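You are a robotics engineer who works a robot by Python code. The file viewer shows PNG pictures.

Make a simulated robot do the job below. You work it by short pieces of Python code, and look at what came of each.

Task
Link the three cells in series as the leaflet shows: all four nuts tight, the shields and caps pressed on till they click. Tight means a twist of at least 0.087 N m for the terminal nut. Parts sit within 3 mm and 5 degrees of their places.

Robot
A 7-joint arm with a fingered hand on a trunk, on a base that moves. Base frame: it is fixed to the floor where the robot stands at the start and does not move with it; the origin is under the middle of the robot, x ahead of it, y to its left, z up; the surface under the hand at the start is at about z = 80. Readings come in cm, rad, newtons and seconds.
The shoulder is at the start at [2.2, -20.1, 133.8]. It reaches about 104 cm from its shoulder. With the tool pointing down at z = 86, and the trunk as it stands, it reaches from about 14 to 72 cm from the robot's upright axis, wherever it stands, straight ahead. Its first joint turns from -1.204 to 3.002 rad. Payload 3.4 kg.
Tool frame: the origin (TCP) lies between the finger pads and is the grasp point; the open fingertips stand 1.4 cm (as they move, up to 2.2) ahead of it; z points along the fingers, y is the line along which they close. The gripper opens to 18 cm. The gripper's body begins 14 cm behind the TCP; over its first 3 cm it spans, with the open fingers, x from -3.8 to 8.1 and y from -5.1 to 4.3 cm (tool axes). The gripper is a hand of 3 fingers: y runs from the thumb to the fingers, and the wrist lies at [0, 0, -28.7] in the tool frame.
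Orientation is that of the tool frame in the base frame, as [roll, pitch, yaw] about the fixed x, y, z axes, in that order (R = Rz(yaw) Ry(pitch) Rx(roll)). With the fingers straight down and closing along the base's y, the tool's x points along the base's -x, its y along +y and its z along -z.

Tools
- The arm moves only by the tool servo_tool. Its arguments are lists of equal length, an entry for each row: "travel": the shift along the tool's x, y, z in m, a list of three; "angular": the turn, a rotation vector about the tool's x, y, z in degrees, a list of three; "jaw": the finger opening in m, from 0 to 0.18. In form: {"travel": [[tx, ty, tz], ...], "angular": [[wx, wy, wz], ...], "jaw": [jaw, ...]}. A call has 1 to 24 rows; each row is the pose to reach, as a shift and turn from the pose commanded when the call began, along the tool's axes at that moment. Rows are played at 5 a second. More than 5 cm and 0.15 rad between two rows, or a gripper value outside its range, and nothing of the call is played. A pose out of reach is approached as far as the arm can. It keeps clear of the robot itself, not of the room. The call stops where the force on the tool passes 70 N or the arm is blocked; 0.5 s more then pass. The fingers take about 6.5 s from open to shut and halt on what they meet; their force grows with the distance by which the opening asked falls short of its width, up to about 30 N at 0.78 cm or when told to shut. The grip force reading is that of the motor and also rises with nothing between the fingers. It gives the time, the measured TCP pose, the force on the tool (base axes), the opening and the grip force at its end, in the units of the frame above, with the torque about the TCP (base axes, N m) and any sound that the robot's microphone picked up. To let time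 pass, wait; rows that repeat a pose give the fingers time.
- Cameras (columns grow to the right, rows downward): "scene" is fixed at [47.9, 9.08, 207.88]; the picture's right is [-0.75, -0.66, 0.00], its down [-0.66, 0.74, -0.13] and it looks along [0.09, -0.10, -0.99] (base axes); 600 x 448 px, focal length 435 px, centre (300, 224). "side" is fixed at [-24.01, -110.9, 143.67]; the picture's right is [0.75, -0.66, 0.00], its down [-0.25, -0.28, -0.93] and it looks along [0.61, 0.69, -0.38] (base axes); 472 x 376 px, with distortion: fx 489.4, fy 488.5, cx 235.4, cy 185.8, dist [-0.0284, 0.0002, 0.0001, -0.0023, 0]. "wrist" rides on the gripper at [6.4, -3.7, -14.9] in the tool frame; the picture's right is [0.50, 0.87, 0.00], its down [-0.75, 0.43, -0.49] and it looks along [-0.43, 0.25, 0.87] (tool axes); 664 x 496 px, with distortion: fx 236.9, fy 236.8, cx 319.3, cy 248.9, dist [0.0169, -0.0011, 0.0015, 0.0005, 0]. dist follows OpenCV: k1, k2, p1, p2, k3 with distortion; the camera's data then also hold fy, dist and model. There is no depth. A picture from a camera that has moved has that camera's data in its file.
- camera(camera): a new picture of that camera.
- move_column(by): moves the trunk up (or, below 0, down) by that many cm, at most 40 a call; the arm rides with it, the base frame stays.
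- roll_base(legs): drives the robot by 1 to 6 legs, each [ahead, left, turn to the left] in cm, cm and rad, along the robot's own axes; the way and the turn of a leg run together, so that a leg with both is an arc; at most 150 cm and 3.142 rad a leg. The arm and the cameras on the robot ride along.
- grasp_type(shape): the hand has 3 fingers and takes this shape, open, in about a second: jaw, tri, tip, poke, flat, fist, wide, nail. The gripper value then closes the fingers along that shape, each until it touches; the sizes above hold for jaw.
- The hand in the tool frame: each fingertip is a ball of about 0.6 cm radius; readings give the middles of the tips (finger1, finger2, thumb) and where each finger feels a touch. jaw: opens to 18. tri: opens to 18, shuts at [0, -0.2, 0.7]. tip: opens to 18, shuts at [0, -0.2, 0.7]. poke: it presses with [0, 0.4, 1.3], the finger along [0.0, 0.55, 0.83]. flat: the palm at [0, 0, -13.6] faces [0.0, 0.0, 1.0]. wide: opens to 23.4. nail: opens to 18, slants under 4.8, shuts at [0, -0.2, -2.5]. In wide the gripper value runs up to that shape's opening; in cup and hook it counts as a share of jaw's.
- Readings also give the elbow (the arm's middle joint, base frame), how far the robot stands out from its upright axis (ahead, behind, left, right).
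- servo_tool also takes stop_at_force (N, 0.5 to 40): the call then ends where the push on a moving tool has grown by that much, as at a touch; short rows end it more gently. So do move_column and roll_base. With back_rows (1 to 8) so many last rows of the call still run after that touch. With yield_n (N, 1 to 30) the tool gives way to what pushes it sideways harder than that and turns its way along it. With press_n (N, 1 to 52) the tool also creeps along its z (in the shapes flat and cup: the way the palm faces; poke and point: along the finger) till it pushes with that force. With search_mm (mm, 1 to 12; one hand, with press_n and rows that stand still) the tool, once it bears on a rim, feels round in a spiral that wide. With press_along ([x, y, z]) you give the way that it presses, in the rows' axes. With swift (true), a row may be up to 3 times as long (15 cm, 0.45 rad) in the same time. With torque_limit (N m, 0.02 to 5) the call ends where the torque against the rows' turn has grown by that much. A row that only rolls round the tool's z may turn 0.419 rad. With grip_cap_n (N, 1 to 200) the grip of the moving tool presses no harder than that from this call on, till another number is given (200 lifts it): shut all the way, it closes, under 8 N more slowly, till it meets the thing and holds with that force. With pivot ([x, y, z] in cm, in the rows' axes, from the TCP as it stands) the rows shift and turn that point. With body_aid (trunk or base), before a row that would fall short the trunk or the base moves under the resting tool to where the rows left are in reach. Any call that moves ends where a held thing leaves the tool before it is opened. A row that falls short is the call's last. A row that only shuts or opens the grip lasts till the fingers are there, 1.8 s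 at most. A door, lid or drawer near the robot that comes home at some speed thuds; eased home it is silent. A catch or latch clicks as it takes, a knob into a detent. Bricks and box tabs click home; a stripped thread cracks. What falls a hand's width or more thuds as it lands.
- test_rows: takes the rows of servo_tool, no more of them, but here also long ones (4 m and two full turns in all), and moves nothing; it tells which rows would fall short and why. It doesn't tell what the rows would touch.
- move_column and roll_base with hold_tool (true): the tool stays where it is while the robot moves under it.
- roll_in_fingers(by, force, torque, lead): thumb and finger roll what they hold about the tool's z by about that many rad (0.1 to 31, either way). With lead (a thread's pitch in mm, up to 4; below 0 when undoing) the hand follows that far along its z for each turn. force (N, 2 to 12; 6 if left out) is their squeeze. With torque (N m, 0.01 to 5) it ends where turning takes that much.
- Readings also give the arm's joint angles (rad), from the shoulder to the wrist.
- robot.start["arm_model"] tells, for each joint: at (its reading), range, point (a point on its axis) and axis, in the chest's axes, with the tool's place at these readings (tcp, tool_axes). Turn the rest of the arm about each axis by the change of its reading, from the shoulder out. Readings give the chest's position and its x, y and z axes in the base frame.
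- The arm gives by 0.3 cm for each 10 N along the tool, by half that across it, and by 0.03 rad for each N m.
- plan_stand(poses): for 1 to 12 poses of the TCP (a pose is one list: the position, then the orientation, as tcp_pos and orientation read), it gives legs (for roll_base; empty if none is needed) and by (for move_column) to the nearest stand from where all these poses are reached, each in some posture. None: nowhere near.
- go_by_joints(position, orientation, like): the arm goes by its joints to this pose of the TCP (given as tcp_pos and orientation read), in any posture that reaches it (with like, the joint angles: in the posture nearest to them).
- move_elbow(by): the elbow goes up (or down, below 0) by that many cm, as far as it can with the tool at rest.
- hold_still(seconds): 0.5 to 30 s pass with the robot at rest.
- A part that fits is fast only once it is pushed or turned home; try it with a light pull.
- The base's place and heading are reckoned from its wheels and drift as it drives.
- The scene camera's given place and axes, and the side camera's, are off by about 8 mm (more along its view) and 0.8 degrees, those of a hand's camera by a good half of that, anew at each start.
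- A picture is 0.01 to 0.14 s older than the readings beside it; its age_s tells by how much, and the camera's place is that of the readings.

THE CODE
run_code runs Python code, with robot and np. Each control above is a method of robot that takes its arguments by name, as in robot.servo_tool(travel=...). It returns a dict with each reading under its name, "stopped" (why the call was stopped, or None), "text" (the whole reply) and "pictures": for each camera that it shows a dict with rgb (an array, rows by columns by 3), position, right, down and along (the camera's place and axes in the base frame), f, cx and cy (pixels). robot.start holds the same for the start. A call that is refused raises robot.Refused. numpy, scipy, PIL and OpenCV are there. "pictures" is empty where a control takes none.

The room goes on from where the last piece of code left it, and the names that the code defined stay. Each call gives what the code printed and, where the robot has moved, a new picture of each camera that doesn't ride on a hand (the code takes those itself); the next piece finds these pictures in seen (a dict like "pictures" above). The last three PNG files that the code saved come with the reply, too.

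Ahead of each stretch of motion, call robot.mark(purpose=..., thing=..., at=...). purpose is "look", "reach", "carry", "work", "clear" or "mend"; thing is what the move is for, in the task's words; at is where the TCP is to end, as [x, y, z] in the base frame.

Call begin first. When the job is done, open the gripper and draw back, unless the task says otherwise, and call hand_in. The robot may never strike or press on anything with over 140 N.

Request:
begin()

```text
The code runs in /workdir/runs/start0.
time: 0.0
tcp_pos: [37.92, -57.01, 111.1]
orientation: [3.14, -0.001, -3.14]
ft_force: [-0.1, -0.2, -0.3]
torque: [-0.01, 0.0, 0.01]
gripper_width: 18.0
grasp_force: 0.0
shape: jaw
fingertips: [[8.29, 4.82, 0.75], [-8.25, 4.81, 0.76], [-0.01, -9.68, 0.62]]
joint angles: [1.29, 1.677, -1.133, 2.005, 1.656, -1.698, -1.232]
elbow: [1.02, -58.45, 135.44]
trunk travel left (down, up): [-44.4, 9.9]
robot x, y, heading: [-0.06, 0.32, -0.001]
stands out: [47.2, 25.7, 23.8, 67.5]
chest position: [0.3, -0.75, 133.76]
chest axes: [[1.0, 0.0, -0.0067], [0.0, 1.0, 0.0064], [0.0067, -0.0064, 1.0]]
at 0 s; pictures: scene, side
```

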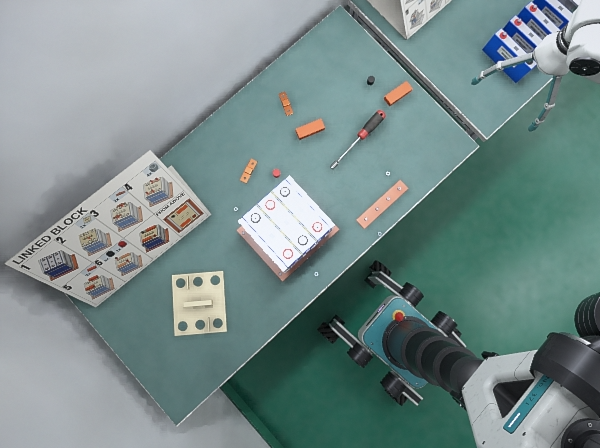

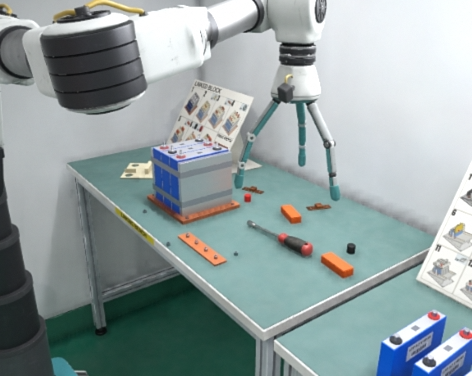

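```python
from PIL import Image
import cv2, json
print(robot.start.keys())
for k,v in robot.start.items():
    if k not in('pictures',): print(k, v)
P=robot.start['pictures']
for c in P:
    print(c,{k:v for k,v in P[c].items() if k!='rgb'})
def crop(rgb,x0,y0,x1,y1,s,name):
    im=Image.fromarray(np.asarray(rgb).astype(np.uint8)).crop((x0,y0,x1,y1)).resize((int((x1-x0)*s),int((y1-y0)*s)),Image.BICUBIC); im.save(name); return im
crop(P['scene']['rgb'],0,140,220,320,5,'a.png')
crop(P['scene']['rgb'],160,50,440,350,4,'b.png')
crop(P['side']['rgb'],100,70,380,300,4,'c.png')
```

```text
dict_keys(['stopped', 'text', 'time', 'tcp_pos', 'orientation', 'ft_force', 'torque', 'gripper_width', 'grasp_force', 'shape', 'fingertips', 'joint angles', 'elbow', 'trunk travel left (down, up)', 'robot x, y, heading', 'stands out', 'chest position', 'chest axes', 'pictures', 'arm_model'])
stopped None
text time: 0.0
tcp_pos: [37.92, -57.01, 111.1]
orientation: [3.14, -0.001, -3.14]
ft_force: [-0.1, -0.2, -0.3]
torque: [-0.01, 0.0, 0.01]
gripper_width: 18.0
grasp_force: 0.0
shape: jaw
fingertips: [[8.29, 4.82, 0.75], [-8.25, 4.81, 0.76], [-0.01, -9.68, 0.62]]
joint angles: [1.29, 1.677, -1.133, 2.005, 1.656, -1.698, -1.232]
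elbow: [1.02, -58.45, 135.44]
trunk travel left (down, up): [-44.4, 9.9]
robot x, y, heading: [-0.06, 0.32, -0.001]
stands out: [47.2, 25.7, 23.8, 67.5]
chest position: [0.3, -0.75, 133.76]
chest axes: [[1.0, 0.0, -0.0067], [0.0, 1.0, 0.0064], [0.0067, -0.0064, 1.0]]
time 0.0
tcp_pos [37.92, -57.01, 111.1]
orientation [3.14, -0.001, -3.14]
ft_force [-0.1, -0.2, -0.3]
torque [-0.01, 0.0, 0.01]
gripper_width 18.0
grasp_force 0.0
shape jaw
fingertips [[8.29, 4.82, 0.75], [-8.25, 4.81, 0.76], [-0.01, -9.68, 0.62]]
joint angles [1.29, 1.677, -1.133, 2.005, 1.656, -1.698, -1.232]
elbow [1.02, -58.45, 135.44]
trunk travel left (down, up) [-44.4, 9.9]
robot x, y, heading [-0.06, 0.32, -0.001]
stands out [47.2, 25.7, 23.8, 67.5]
chest position [0.3, -0.75, 133.76]
chest axes [[1.0, 0.0, -0.0067], [0.0, 1.0, 0.0064], [0.0067, -0.0064, 1.0]]
arm_model {'at': [1.28997, 1.67761, -1.13307, 2.00608, 1.65702, -1.69908, -1.2315], 'range': [[-1.15192, 2.96706], [-0.40143, 2.56563], [-2.56563, 2.56563], [0.03491, 2.51327], [-2.86234, 2.86234], [-2.00713, 2.00713], [-3.00197, 3.00197]], 'point': [[1.83, -11.74, 0.13], [1.83, -19.23, 0.18], [0.65, -30.71, 0.6], [1.04, -57.79, 2.07], [12.69, -57.04, 3.87], [37.47, -55.26, 7.09], [37.51, -55.33, 1.59]], 'axis': [[0.0, -1.0, 0.0064], [-0.276, -0.0062, -0.9611], [-0.1024, -0.9941, 0.0358], [-0.1552, 0.0515, 0.9865], [0.9342, 0.3325, 0.1296], [0.3335, -0.9426, 0.0145], [0.0065, -0.0131, -0.9999]], 'slides': [False, False, False, False, False, False, False], 'tcp': [37.66, -55.64, -21.63], 'tool_axes': [[-1.0, -0.0009, -0.0065], [-0.0008, 0.9999, -0.0131], [0.0065, -0.0131, -0.9999]]}
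scene {'position': array([ 47.9 ,   9.08, 207.88]), 'right': array([-0.7484, -0.6632,  0.    ]), 'down': array([-0.6575,  0.7419, -0.1313]), 'along': array([ 0.0871, -0.0983, -0.9913]), 'f': 435.4, 'cx': 300.0, 'cy': 224.0, 'age_s': 0.117}
wrist {'position': array([ 31.59, -60.72, 126.  ]), 'right': array([-0.5001,  0.866 ,  0.0014]), 'down': array([0.7554, 0.4355, 0.4896]), 'along': array([ 0.4234,  0.2459, -0.8719]), 'f': 236.9, 'cx': 319.3, 'cy': 248.9, 'fy': 236.8, 'dist': array([ 0.0169, -0.0011,  0.0015,  0.0005,  0.    ]), 'model': 'radial', 'age_s': 0.126}
side {'position': array([ -24.01, -110.9 ,  143.67]), 'right': array([ 0.7474, -0.6644,  0.    ]), 'down': array([-0.2518, -0.2833, -0.9254]), 'along': array([ 0.6148,  0.6916, -0.379 ]), 'f': 489.4, 'cx': 235.4, 'cy': 185.8, 'fy': 488.5, 'dist': array([-0.0284,  0.0002,  0.0001, -0.0023,  0.    ]), 'model': 'radial', 'age_s': 0.134}
at 0 s; pictures: a.png, b.png, c.png
```

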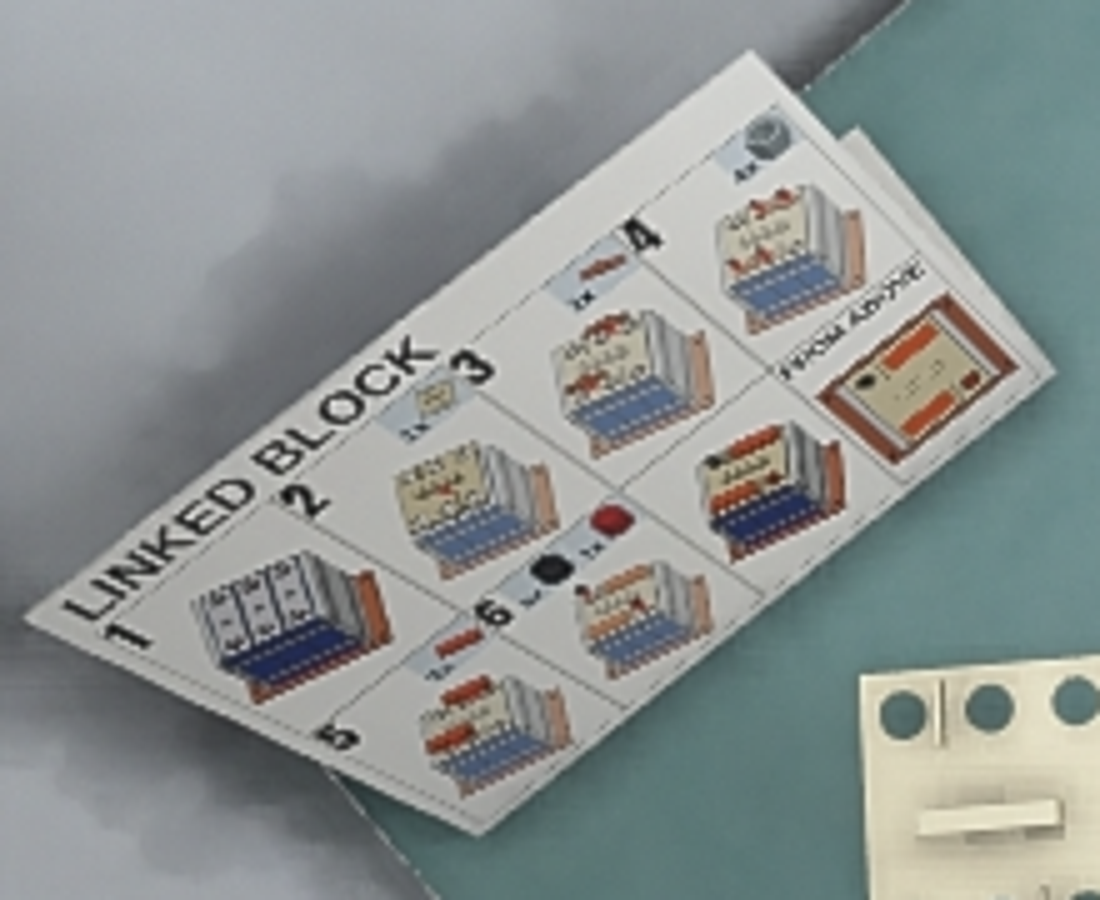

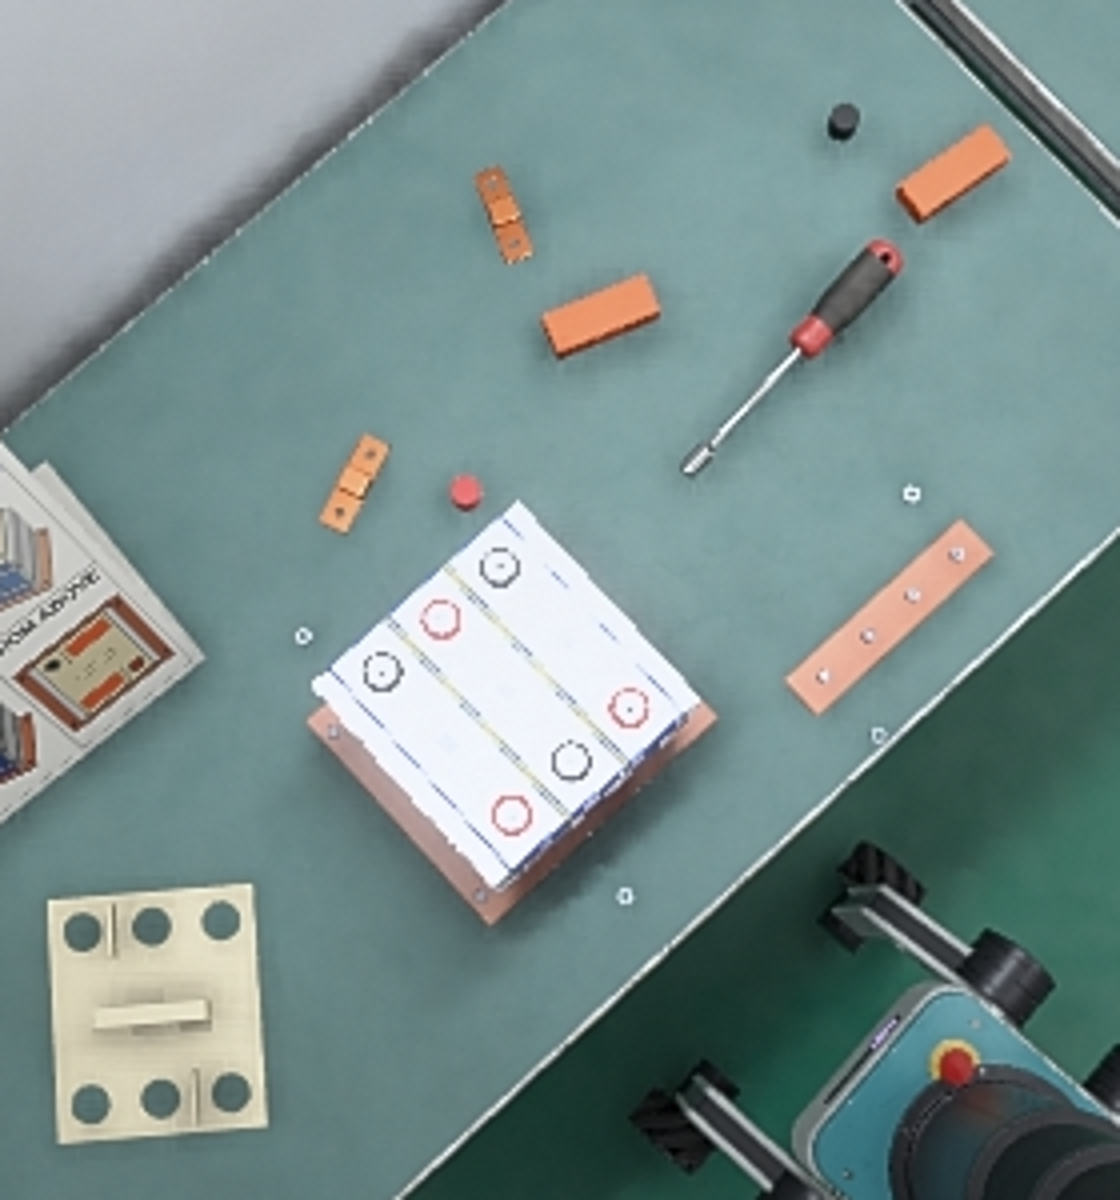

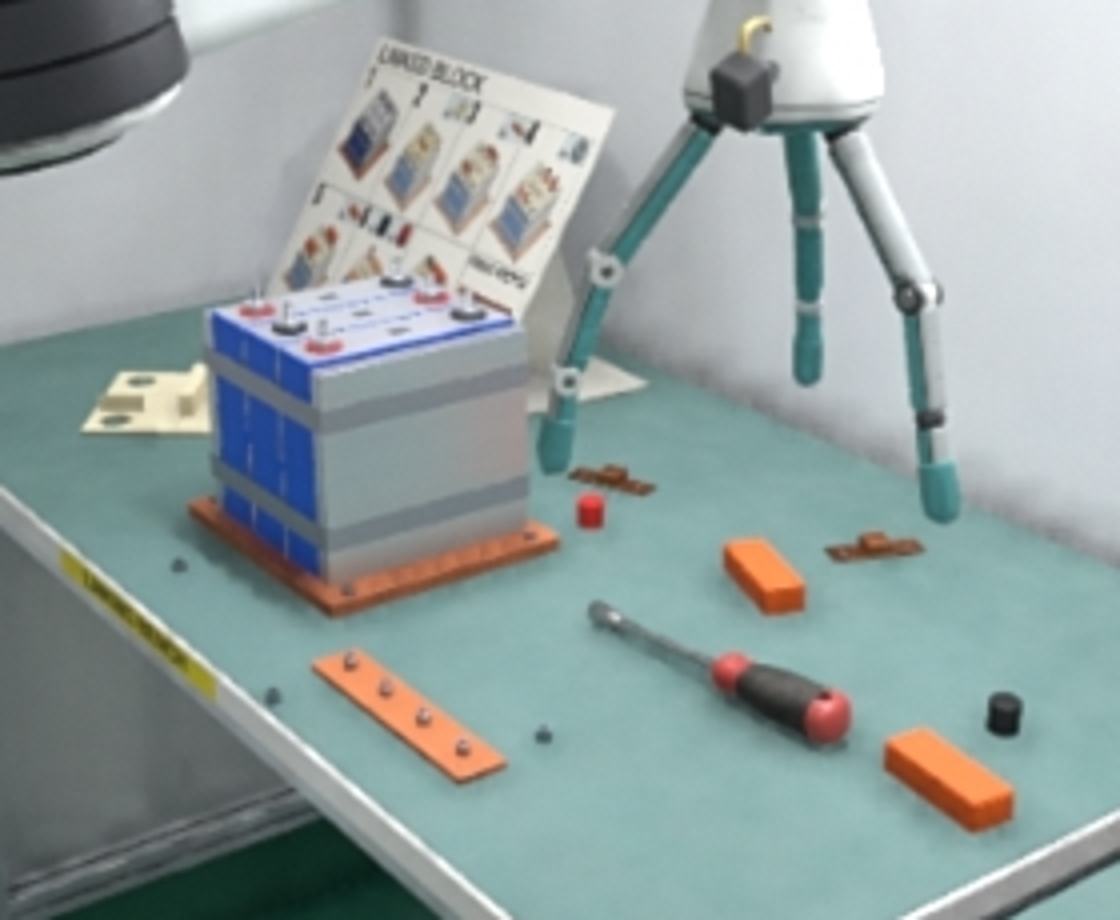

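```python
def grab(cam,n=1):
    acc=None
    for i in range(n):
        r=robot.camera(camera=cam); p=r['pictures'][cam]
        a=np.asarray(p['rgb']).astype(np.float32)
        acc=a if acc is None else acc+a
    p=dict(p); p['rgb']=acc/n
    return p
S0=grab('scene',8); D0=grab('side',8); W0=grab('wrist',4)
print(robot.camera(camera='scene')['text'])
src=np.float32([[5,263.5],[150,150],[211,214],[96,307]])
dst=np.float32([[0,0],[1400,0],[1400,990],[0,990]])
H=cv2.getPerspectiveTransform(src-0.5,dst)
Image.fromarray(np.clip(cv2.warpPerspective(S0['rgb'],H,(1400,990),flags=cv2.INTER_LANCZOS4),0,255).astype(np.uint8)).save('a.png')
crop(W0['rgb'],0,0,664,496,2,'b.png')
crop(S0['rgb'],340,160,420,250,12,'c.png')
```

```text
taken
at 0 s; pictures: a.png, b.png, c.png
```

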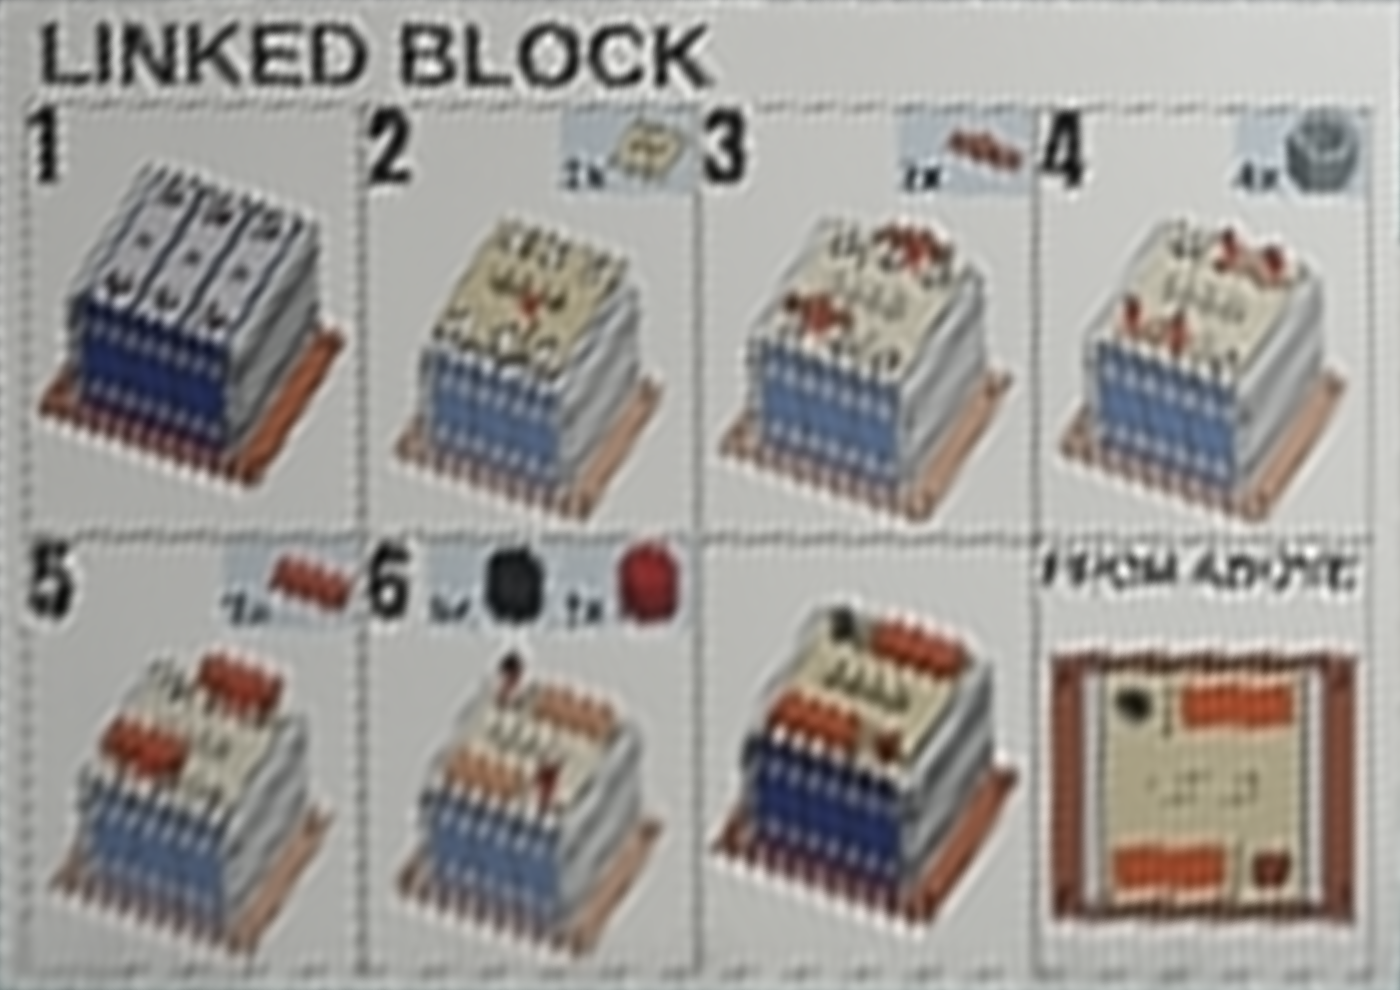

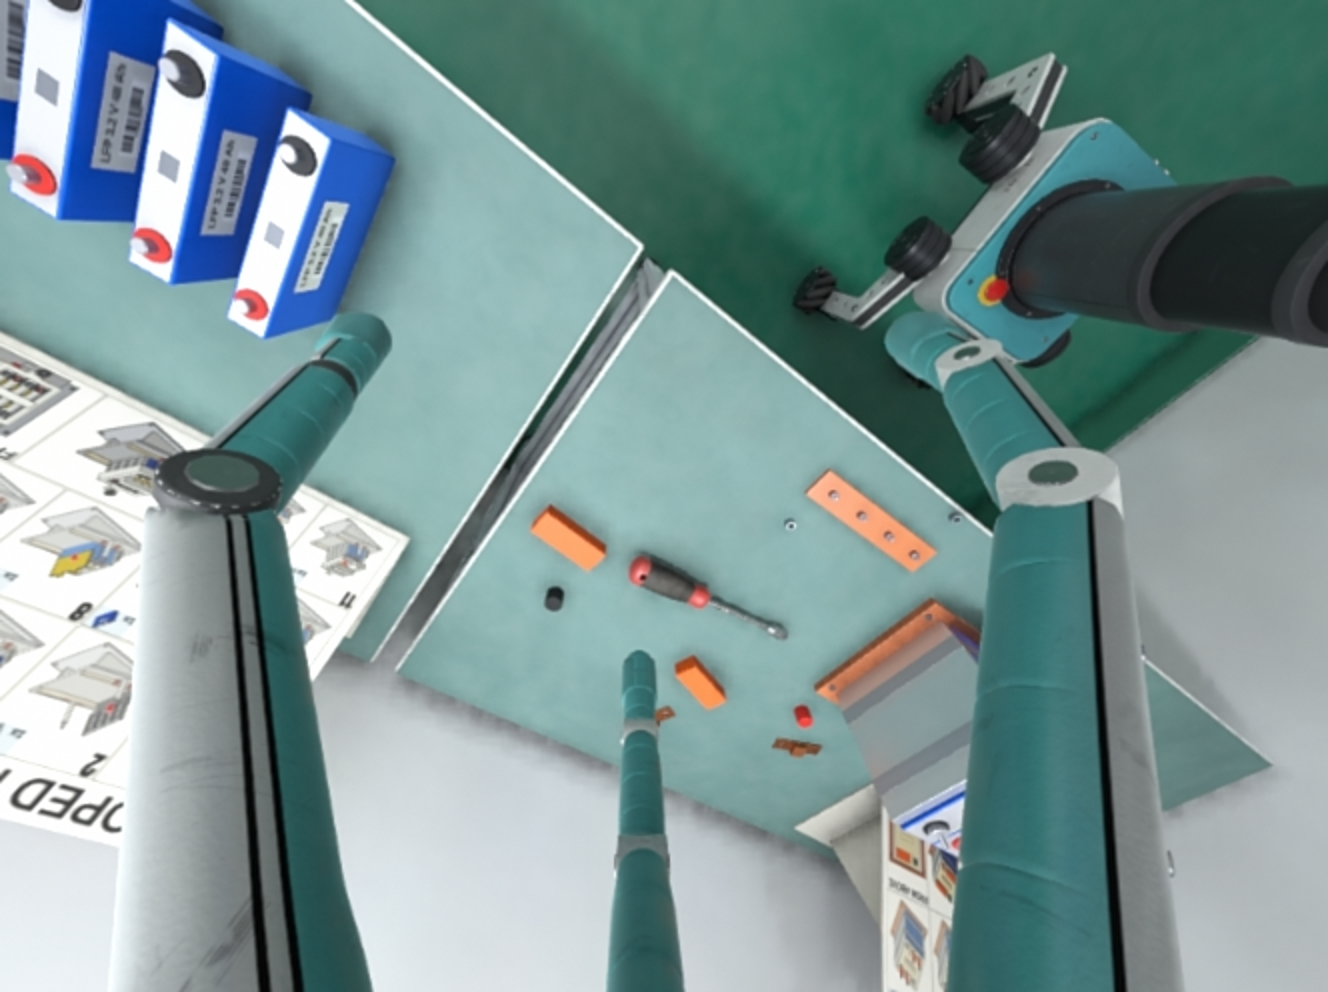

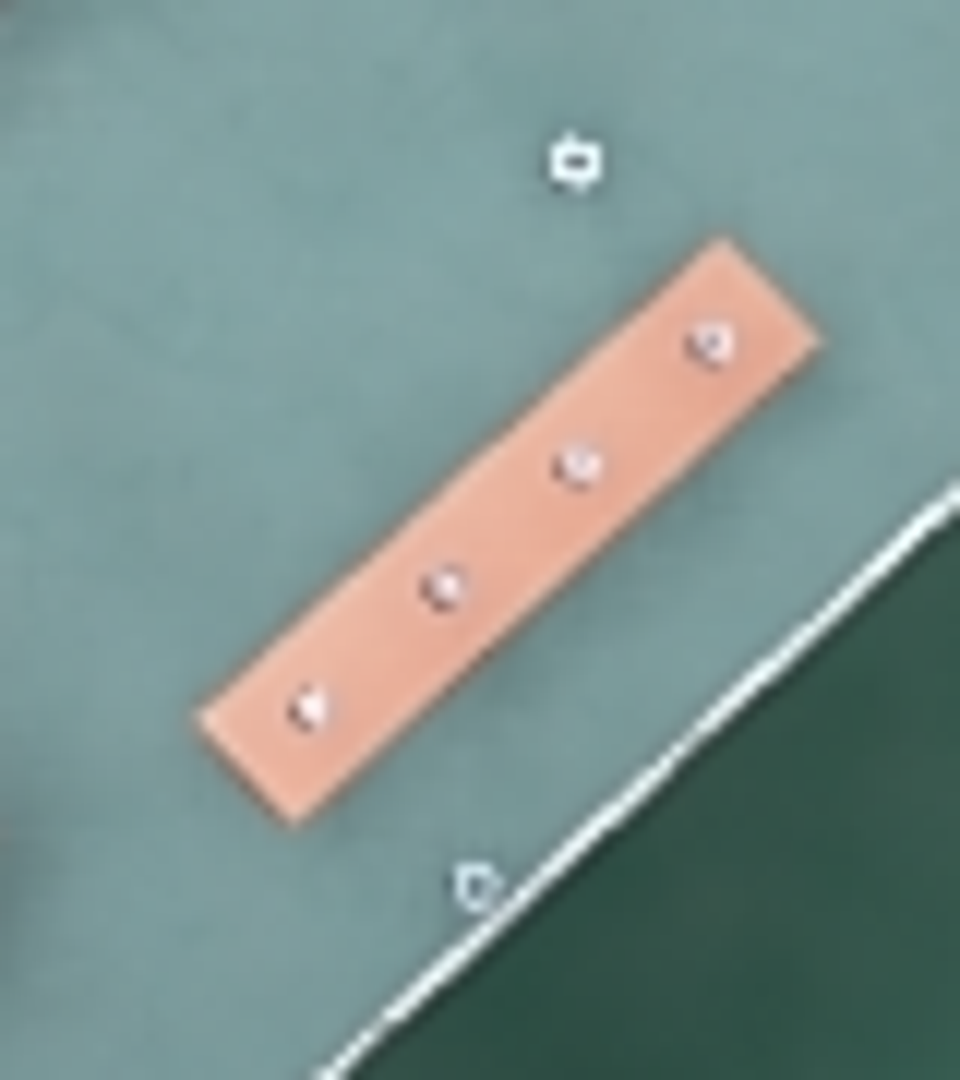

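```python
from scipy.spatial.transform import Rotation as Rot
from scipy.optimize import least_squares
np.set_printoptions(precision=3,suppress=True,linewidth=160)
def KD(p):
    K=np.array([[p['f'],0,p['cx']],[0,p.get('fy',p['f']),p['cy']],[0,0,1.]]); D=np.array(p.get('dist',np.zeros(5)),float); return K,D
def camR(p): return np.array([p['right'],p['down'],p['along']],float).T
def ray(p,u,v):
    K,D=KD(p); x=cv2.undistortPoints(np.array([[[u,v]]],float),K,D)[0,0]
    d=camR(p)@np.array([x[0],x[1],1]); return np.array(p['position'],float),d/np.linalg.norm(d)
def onz(p,u,v,z):
    o,d=ray(p,u,v); return o+d*(z-o[2])/d[2]
def proj(p,X):
    X=np.atleast_2d(np.array(X,float)); K,D=KD(p); Xc=(X-p['position'])@camR(p)
    return cv2.projectPoints(Xc.reshape(-1,1,3),np.zeros(3),np.zeros(3),K,D)[0].reshape(-1,2)
def tri(obs):
    A=np.zeros((3,3));b=np.zeros(3);rs=[]
    for p,u,v in obs:
        o,d=ray(p,u,v);M=np.eye(3)-np.outer(d,d);A+=M;b+=M@o;rs.append((o,M))
    X=np.linalg.solve(A,b); return X,[round(float(np.linalg.norm(M@(X-o))),3) for o,M in rs]
def s_(x,y): return (160+x/4-0.5,50+y/4-0.5)
def d_(x,y): return (100+x/4-0.5,70+y/4-0.5)
def w_(x,y): return (x/2-0.5,y/2-0.5)
pts={
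'nutA':(s_(912,494),d_(544,735),w_(790,524)),
'nutB':(s_(879,736),d_(274,696),w_(955,518)),
'nutC':(s_(626,896),d_(179,565),None),
'nutD':(s_(304,636),None,None),
'peg1':(s_(957,554),d_(463,747),w_(834,495)),
'peg2':(s_(913,595),d_(424,717),w_(863,516)),
'peg3':(s_(868,636),d_(387,688),w_(889,536)),
'peg4':(s_(824,677),d_(352,661),w_(914,554)),
'black':(s_(844,118),d_(1005,701),w_(554,600)),
'red':(s_(465,491),d_(591,501),w_(805,720)),
'link1':(s_(355,483),d_(614,470),w_(798,750)),
'link2':(s_(504,213),d_(875,538),None),
'sh1':(s_(601,313),d_(764,563),w_(701,685)),
'sh2':(s_(955,170),d_(951,766),w_(567,541)),
'T_r_near':(s_(630,708),d_(324,343),None),
'T_m_near':(s_(571,761),d_(289,324),None),
'T_l_near':(s_(511,815),d_(257,307),None),
'T_r_far':(s_(500,567),d_(468,311),w_(936,830)),
'T_m_far':(s_(441,619),d_(431,294),None),
'T_l_far':(s_(382,671),d_(397,278),None),
'base_rn':(s_(717,716),d_(334,603),w_(933,601)),
'drv_tip':(s_(686,471),d_(594,611),w_(786,634)),
'drv_hole':(s_(886,258),d_(826,695),w_(643,577)),
'plate_a':(s_(268,1127),d_(81,433),None),
}
for k,(a,b,c) in pts.items():
    obs=[(p,)+q for p,q in((S0,a),(D0,b),(W0,c)) if q]
    print(k, tri(obs) if len(obs)>1 else '', onz(S0,*a,80.5))
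for q in [(48,900),(252,884),(268,1127),(58,1143),(83,931),(151,926),(221,920),(90,1104),(160,1099),(231,1093),(95,1019),(208,1010)]:
    print(q,onz(S0,*s_(*q),80.3))
crop(D0['rgb'],110,130,250,230,8,'a.png')
crop(S0['rgb'],160,260,240,345,12,'b.png')
crop(D0['rgb'],160,200,260,280,11,'c.png')
```

```text
nutA (array([ 48.303, -31.524,  81.228]), [1.538, 1.281, 0.594]) [ 49.69  -32.489  80.5  ]
nutB (array([ 38.456, -16.196,  81.156]), [1.471, 1.343, 0.526]) [ 39.768 -16.908  80.5  ]
nutC (array([44.701,  5.015, 81.583]), [1.496, 1.496]) [45.982  4.228 80.5  ]
nutD  [76.481  5.663 80.5  ]
peg1 (array([ 42.865, -30.141,  81.82 ]), [1.533, 1.287, 0.619]) [ 44.226 -31.203  80.5  ]
peg2 (array([ 43.321, -25.65 ,  81.818]), [1.522, 1.253, 0.632]) [ 44.682 -26.644  80.5  ]
peg3 (array([ 43.845, -21.163,  81.77 ]), [1.49, 1.294, 0.669]) [ 45.19  -22.065  80.5  ]
peg4 (array([ 44.294, -16.751,  81.725]), [1.474, 1.323, 0.747]) [ 45.64  -17.564  80.5  ]
black (array([ 70.98 , -49.871,  82.627]), [1.506, 1.169, 1.032]) [ 72.754 -51.783  80.5  ]
red (array([73.053, -9.311, 82.686]), [1.558, 1.403, 0.925]) [ 74.915 -10.443  80.5  ]
link1 (array([79.903, -4.583, 81.861]), [1.364, 1.344, 0.983]) [81.502 -5.428 80.5  ]
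link2 (array([ 85.636, -27.151,  82.675]), [1.188, 1.188]) [ 87.275 -28.653  80.5  ]
sh1 (array([ 74.552, -26.122,  82.733]), [1.548, 1.351, 1.05]) [ 76.452 -27.608  80.5  ]
sh2 (array([ 62.121, -52.348,  82.691]), [1.392, 1.107, 0.805]) [ 63.637 -54.226  80.5  ]
T_r_near (array([52.681, -3.289, 99.435]), [1.346, 1.346]) [54.847 -6.32  80.5  ]
T_m_near (array([53.195,  1.674, 99.501]), [1.383, 1.383]) [55.503 -0.497 80.5  ]
T_l_near (array([53.759,  6.653, 99.466]), [1.371, 1.371]) [56.159  5.381 80.5  ]
T_r_far (array([64.764, -4.619, 98.937]), [1.447, 1.387, 0.747]) [69.082 -7.857 80.5  ]
T_m_far (array([65.309,  0.435, 99.67 ]), [1.361, 1.361]) [69.737 -2.022 80.5  ]
T_l_far (array([65.848,  5.334, 99.699]), [1.362, 1.362]) [70.387  3.768 80.5  ]
base_rn (array([48.269, -9.37 , 81.812]), [1.475, 1.448, 0.896]) [ 49.658 -10.124  80.5  ]
drv_tip (array([ 61.913, -21.487,  81.549]), [1.666, 1.266, 0.811]) [ 63.527 -22.591  80.5  ]
drv_hole (array([ 61.396, -43.049,  83.942]), [1.41, 1.1, 0.762]) [ 63.054 -45.31   80.5  ]
plate_a (array([52.897, 34.084, 81.478]), [1.552, 1.552]) [54.306 33.52  80.5  ]
(48, 900) [77.271 32.337 80.3  ]
(252, 884) [66.948 21.641 80.3  ]
(268, 1127) [54.316 33.558 80.3  ]
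(58, 1143) [64.79  44.333 80.3  ]
(83, 931) [73.821 32.267 80.3  ]
(151, 926) [70.372 28.731 80.3  ]
(221, 920) [66.862 25.042 80.3  ]
(90, 1104) [64.96  40.839 80.3  ]
(160, 1099) [61.446 37.256 80.3  ]
(231, 1093) [57.922 33.571 80.3  ]
(95, 1019) [68.83  36.251 80.3  ]
(208, 1010) [63.166 30.378 80.3  ]
at 0 s; pictures: a.png, b.png, c.png
```

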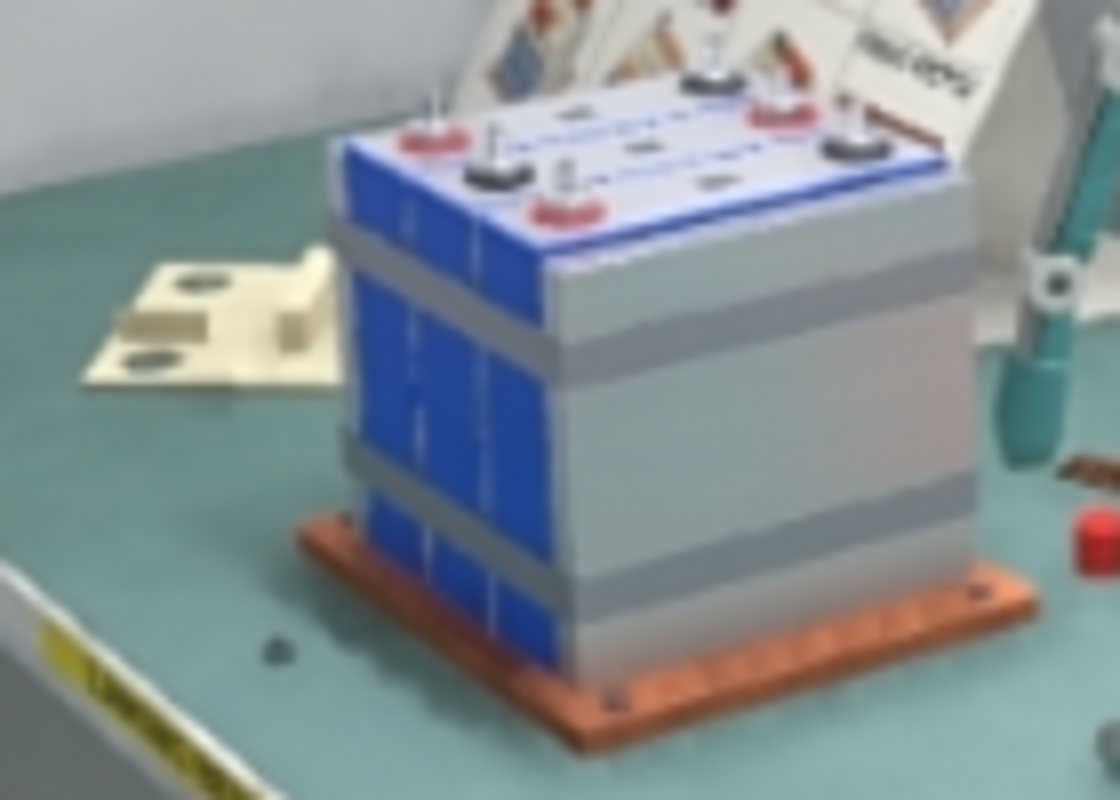

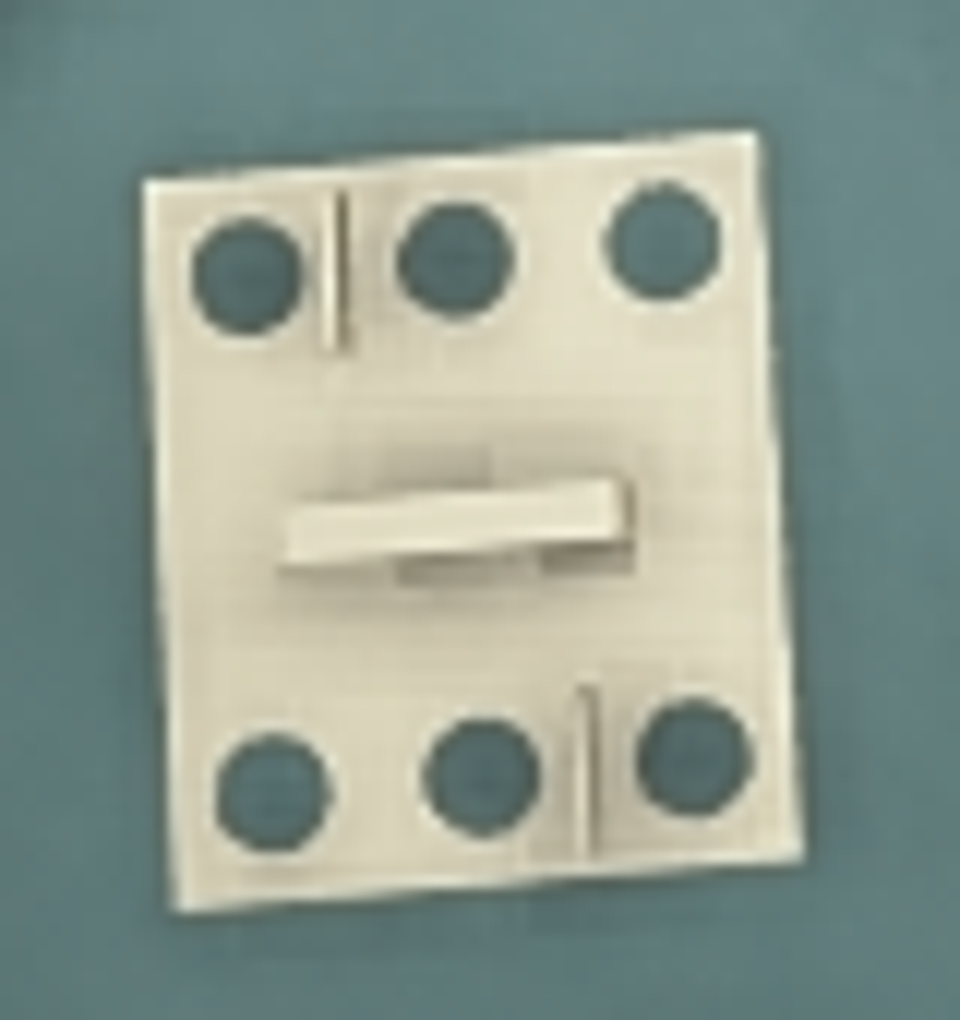

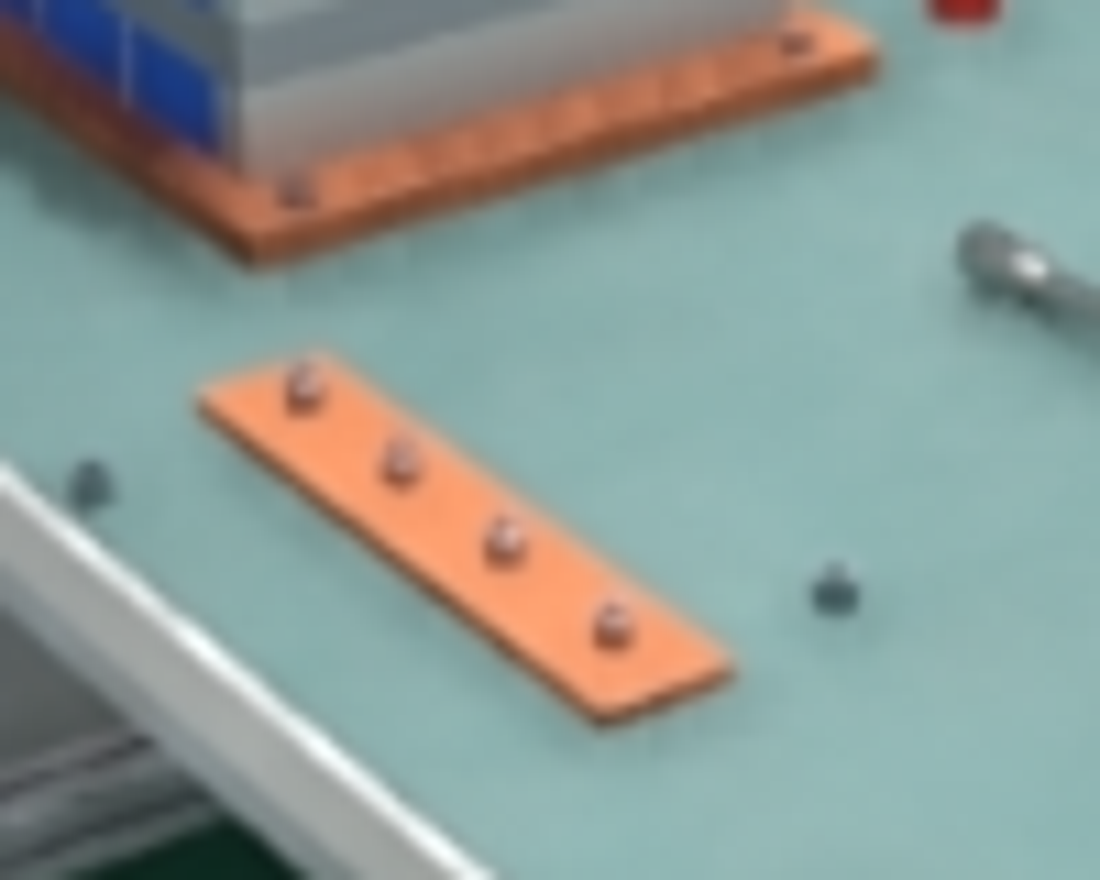

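```python
for n,q,z in [('tFR',(480,147),80),('tFL',(177,426),80),('tBR',(341,5),80),('wheelR',(378,272),6),('wheelL',(328,330),6),('estop',(399,316),35),('leafFL',(96,307),81),('leafFR',(211,214),81)]:
    print(n,onz(S0,*q,z))
print('leaf top R',tri([(S0,150,150),(D0,*d_(614,109))]),'leaf top L',tri([(S0,5,263.5),(D0,*d_(381,38))]))
def Rdown(psi_deg): return Rot.from_euler('xyz',[np.pi,0,np.pi+np.radians(psi_deg)])
def pose(p,psi): return list(map(float,p))+list(map(float,Rdown(psi).as_euler('xyz')))
poses=[pose([65,34,82.5],46),pose([59,1,103],84),pose([86,-27.5,79],60),pose([80,-4.5,79],20),pose([71,-50,81],0),pose([62,-52.5,81],0),pose([38.5,-16,79],0),pose([44.7,5,79],60),pose([75,6.5,79],60),pose([53,-3,110],84),pose([66,5,110],84),pose([86,-27.5,95],60)]
print(robot.plan_stand(poses=poses))
crop(S0['rgb'],300,230,600,448,4,'a.png')
crop(D0['rgb'],0,0,472,376,2.5,'b.png')
crop(S0['rgb'],450,0,600,150,7,'c.png')
```

```text
tFR [ 33.895 -57.454  80.   ]
tFL [47.108 61.735 80.   ]
tBR [ 95.906 -64.713  80.   ]
wheelR [ 23.922 -18.081   6.   ]
wheelL [24.008 16.906  6.   ]
estop [10.238 -6.584 35.   ]
leafFL [86.902 53.256 81.   ]
leafFR [80.661 11.677 81.   ]
leaf top R (array([ 93.566,  10.285, 108.494]), [1.322, 1.322]) leaf top L (array([ 99.608,  51.251, 108.4  ]), [1.427, 1.427])
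{'stopped': None, 'text': 'legs: [[30.0, 7.5, 0.0]]\nby: 0.0', 'legs': [[30.0, 7.5, 0.0]], 'by': 0.0, 'pictures': {}}
at 0 s; pictures: scene, side, a.png, b.png, c.png
```

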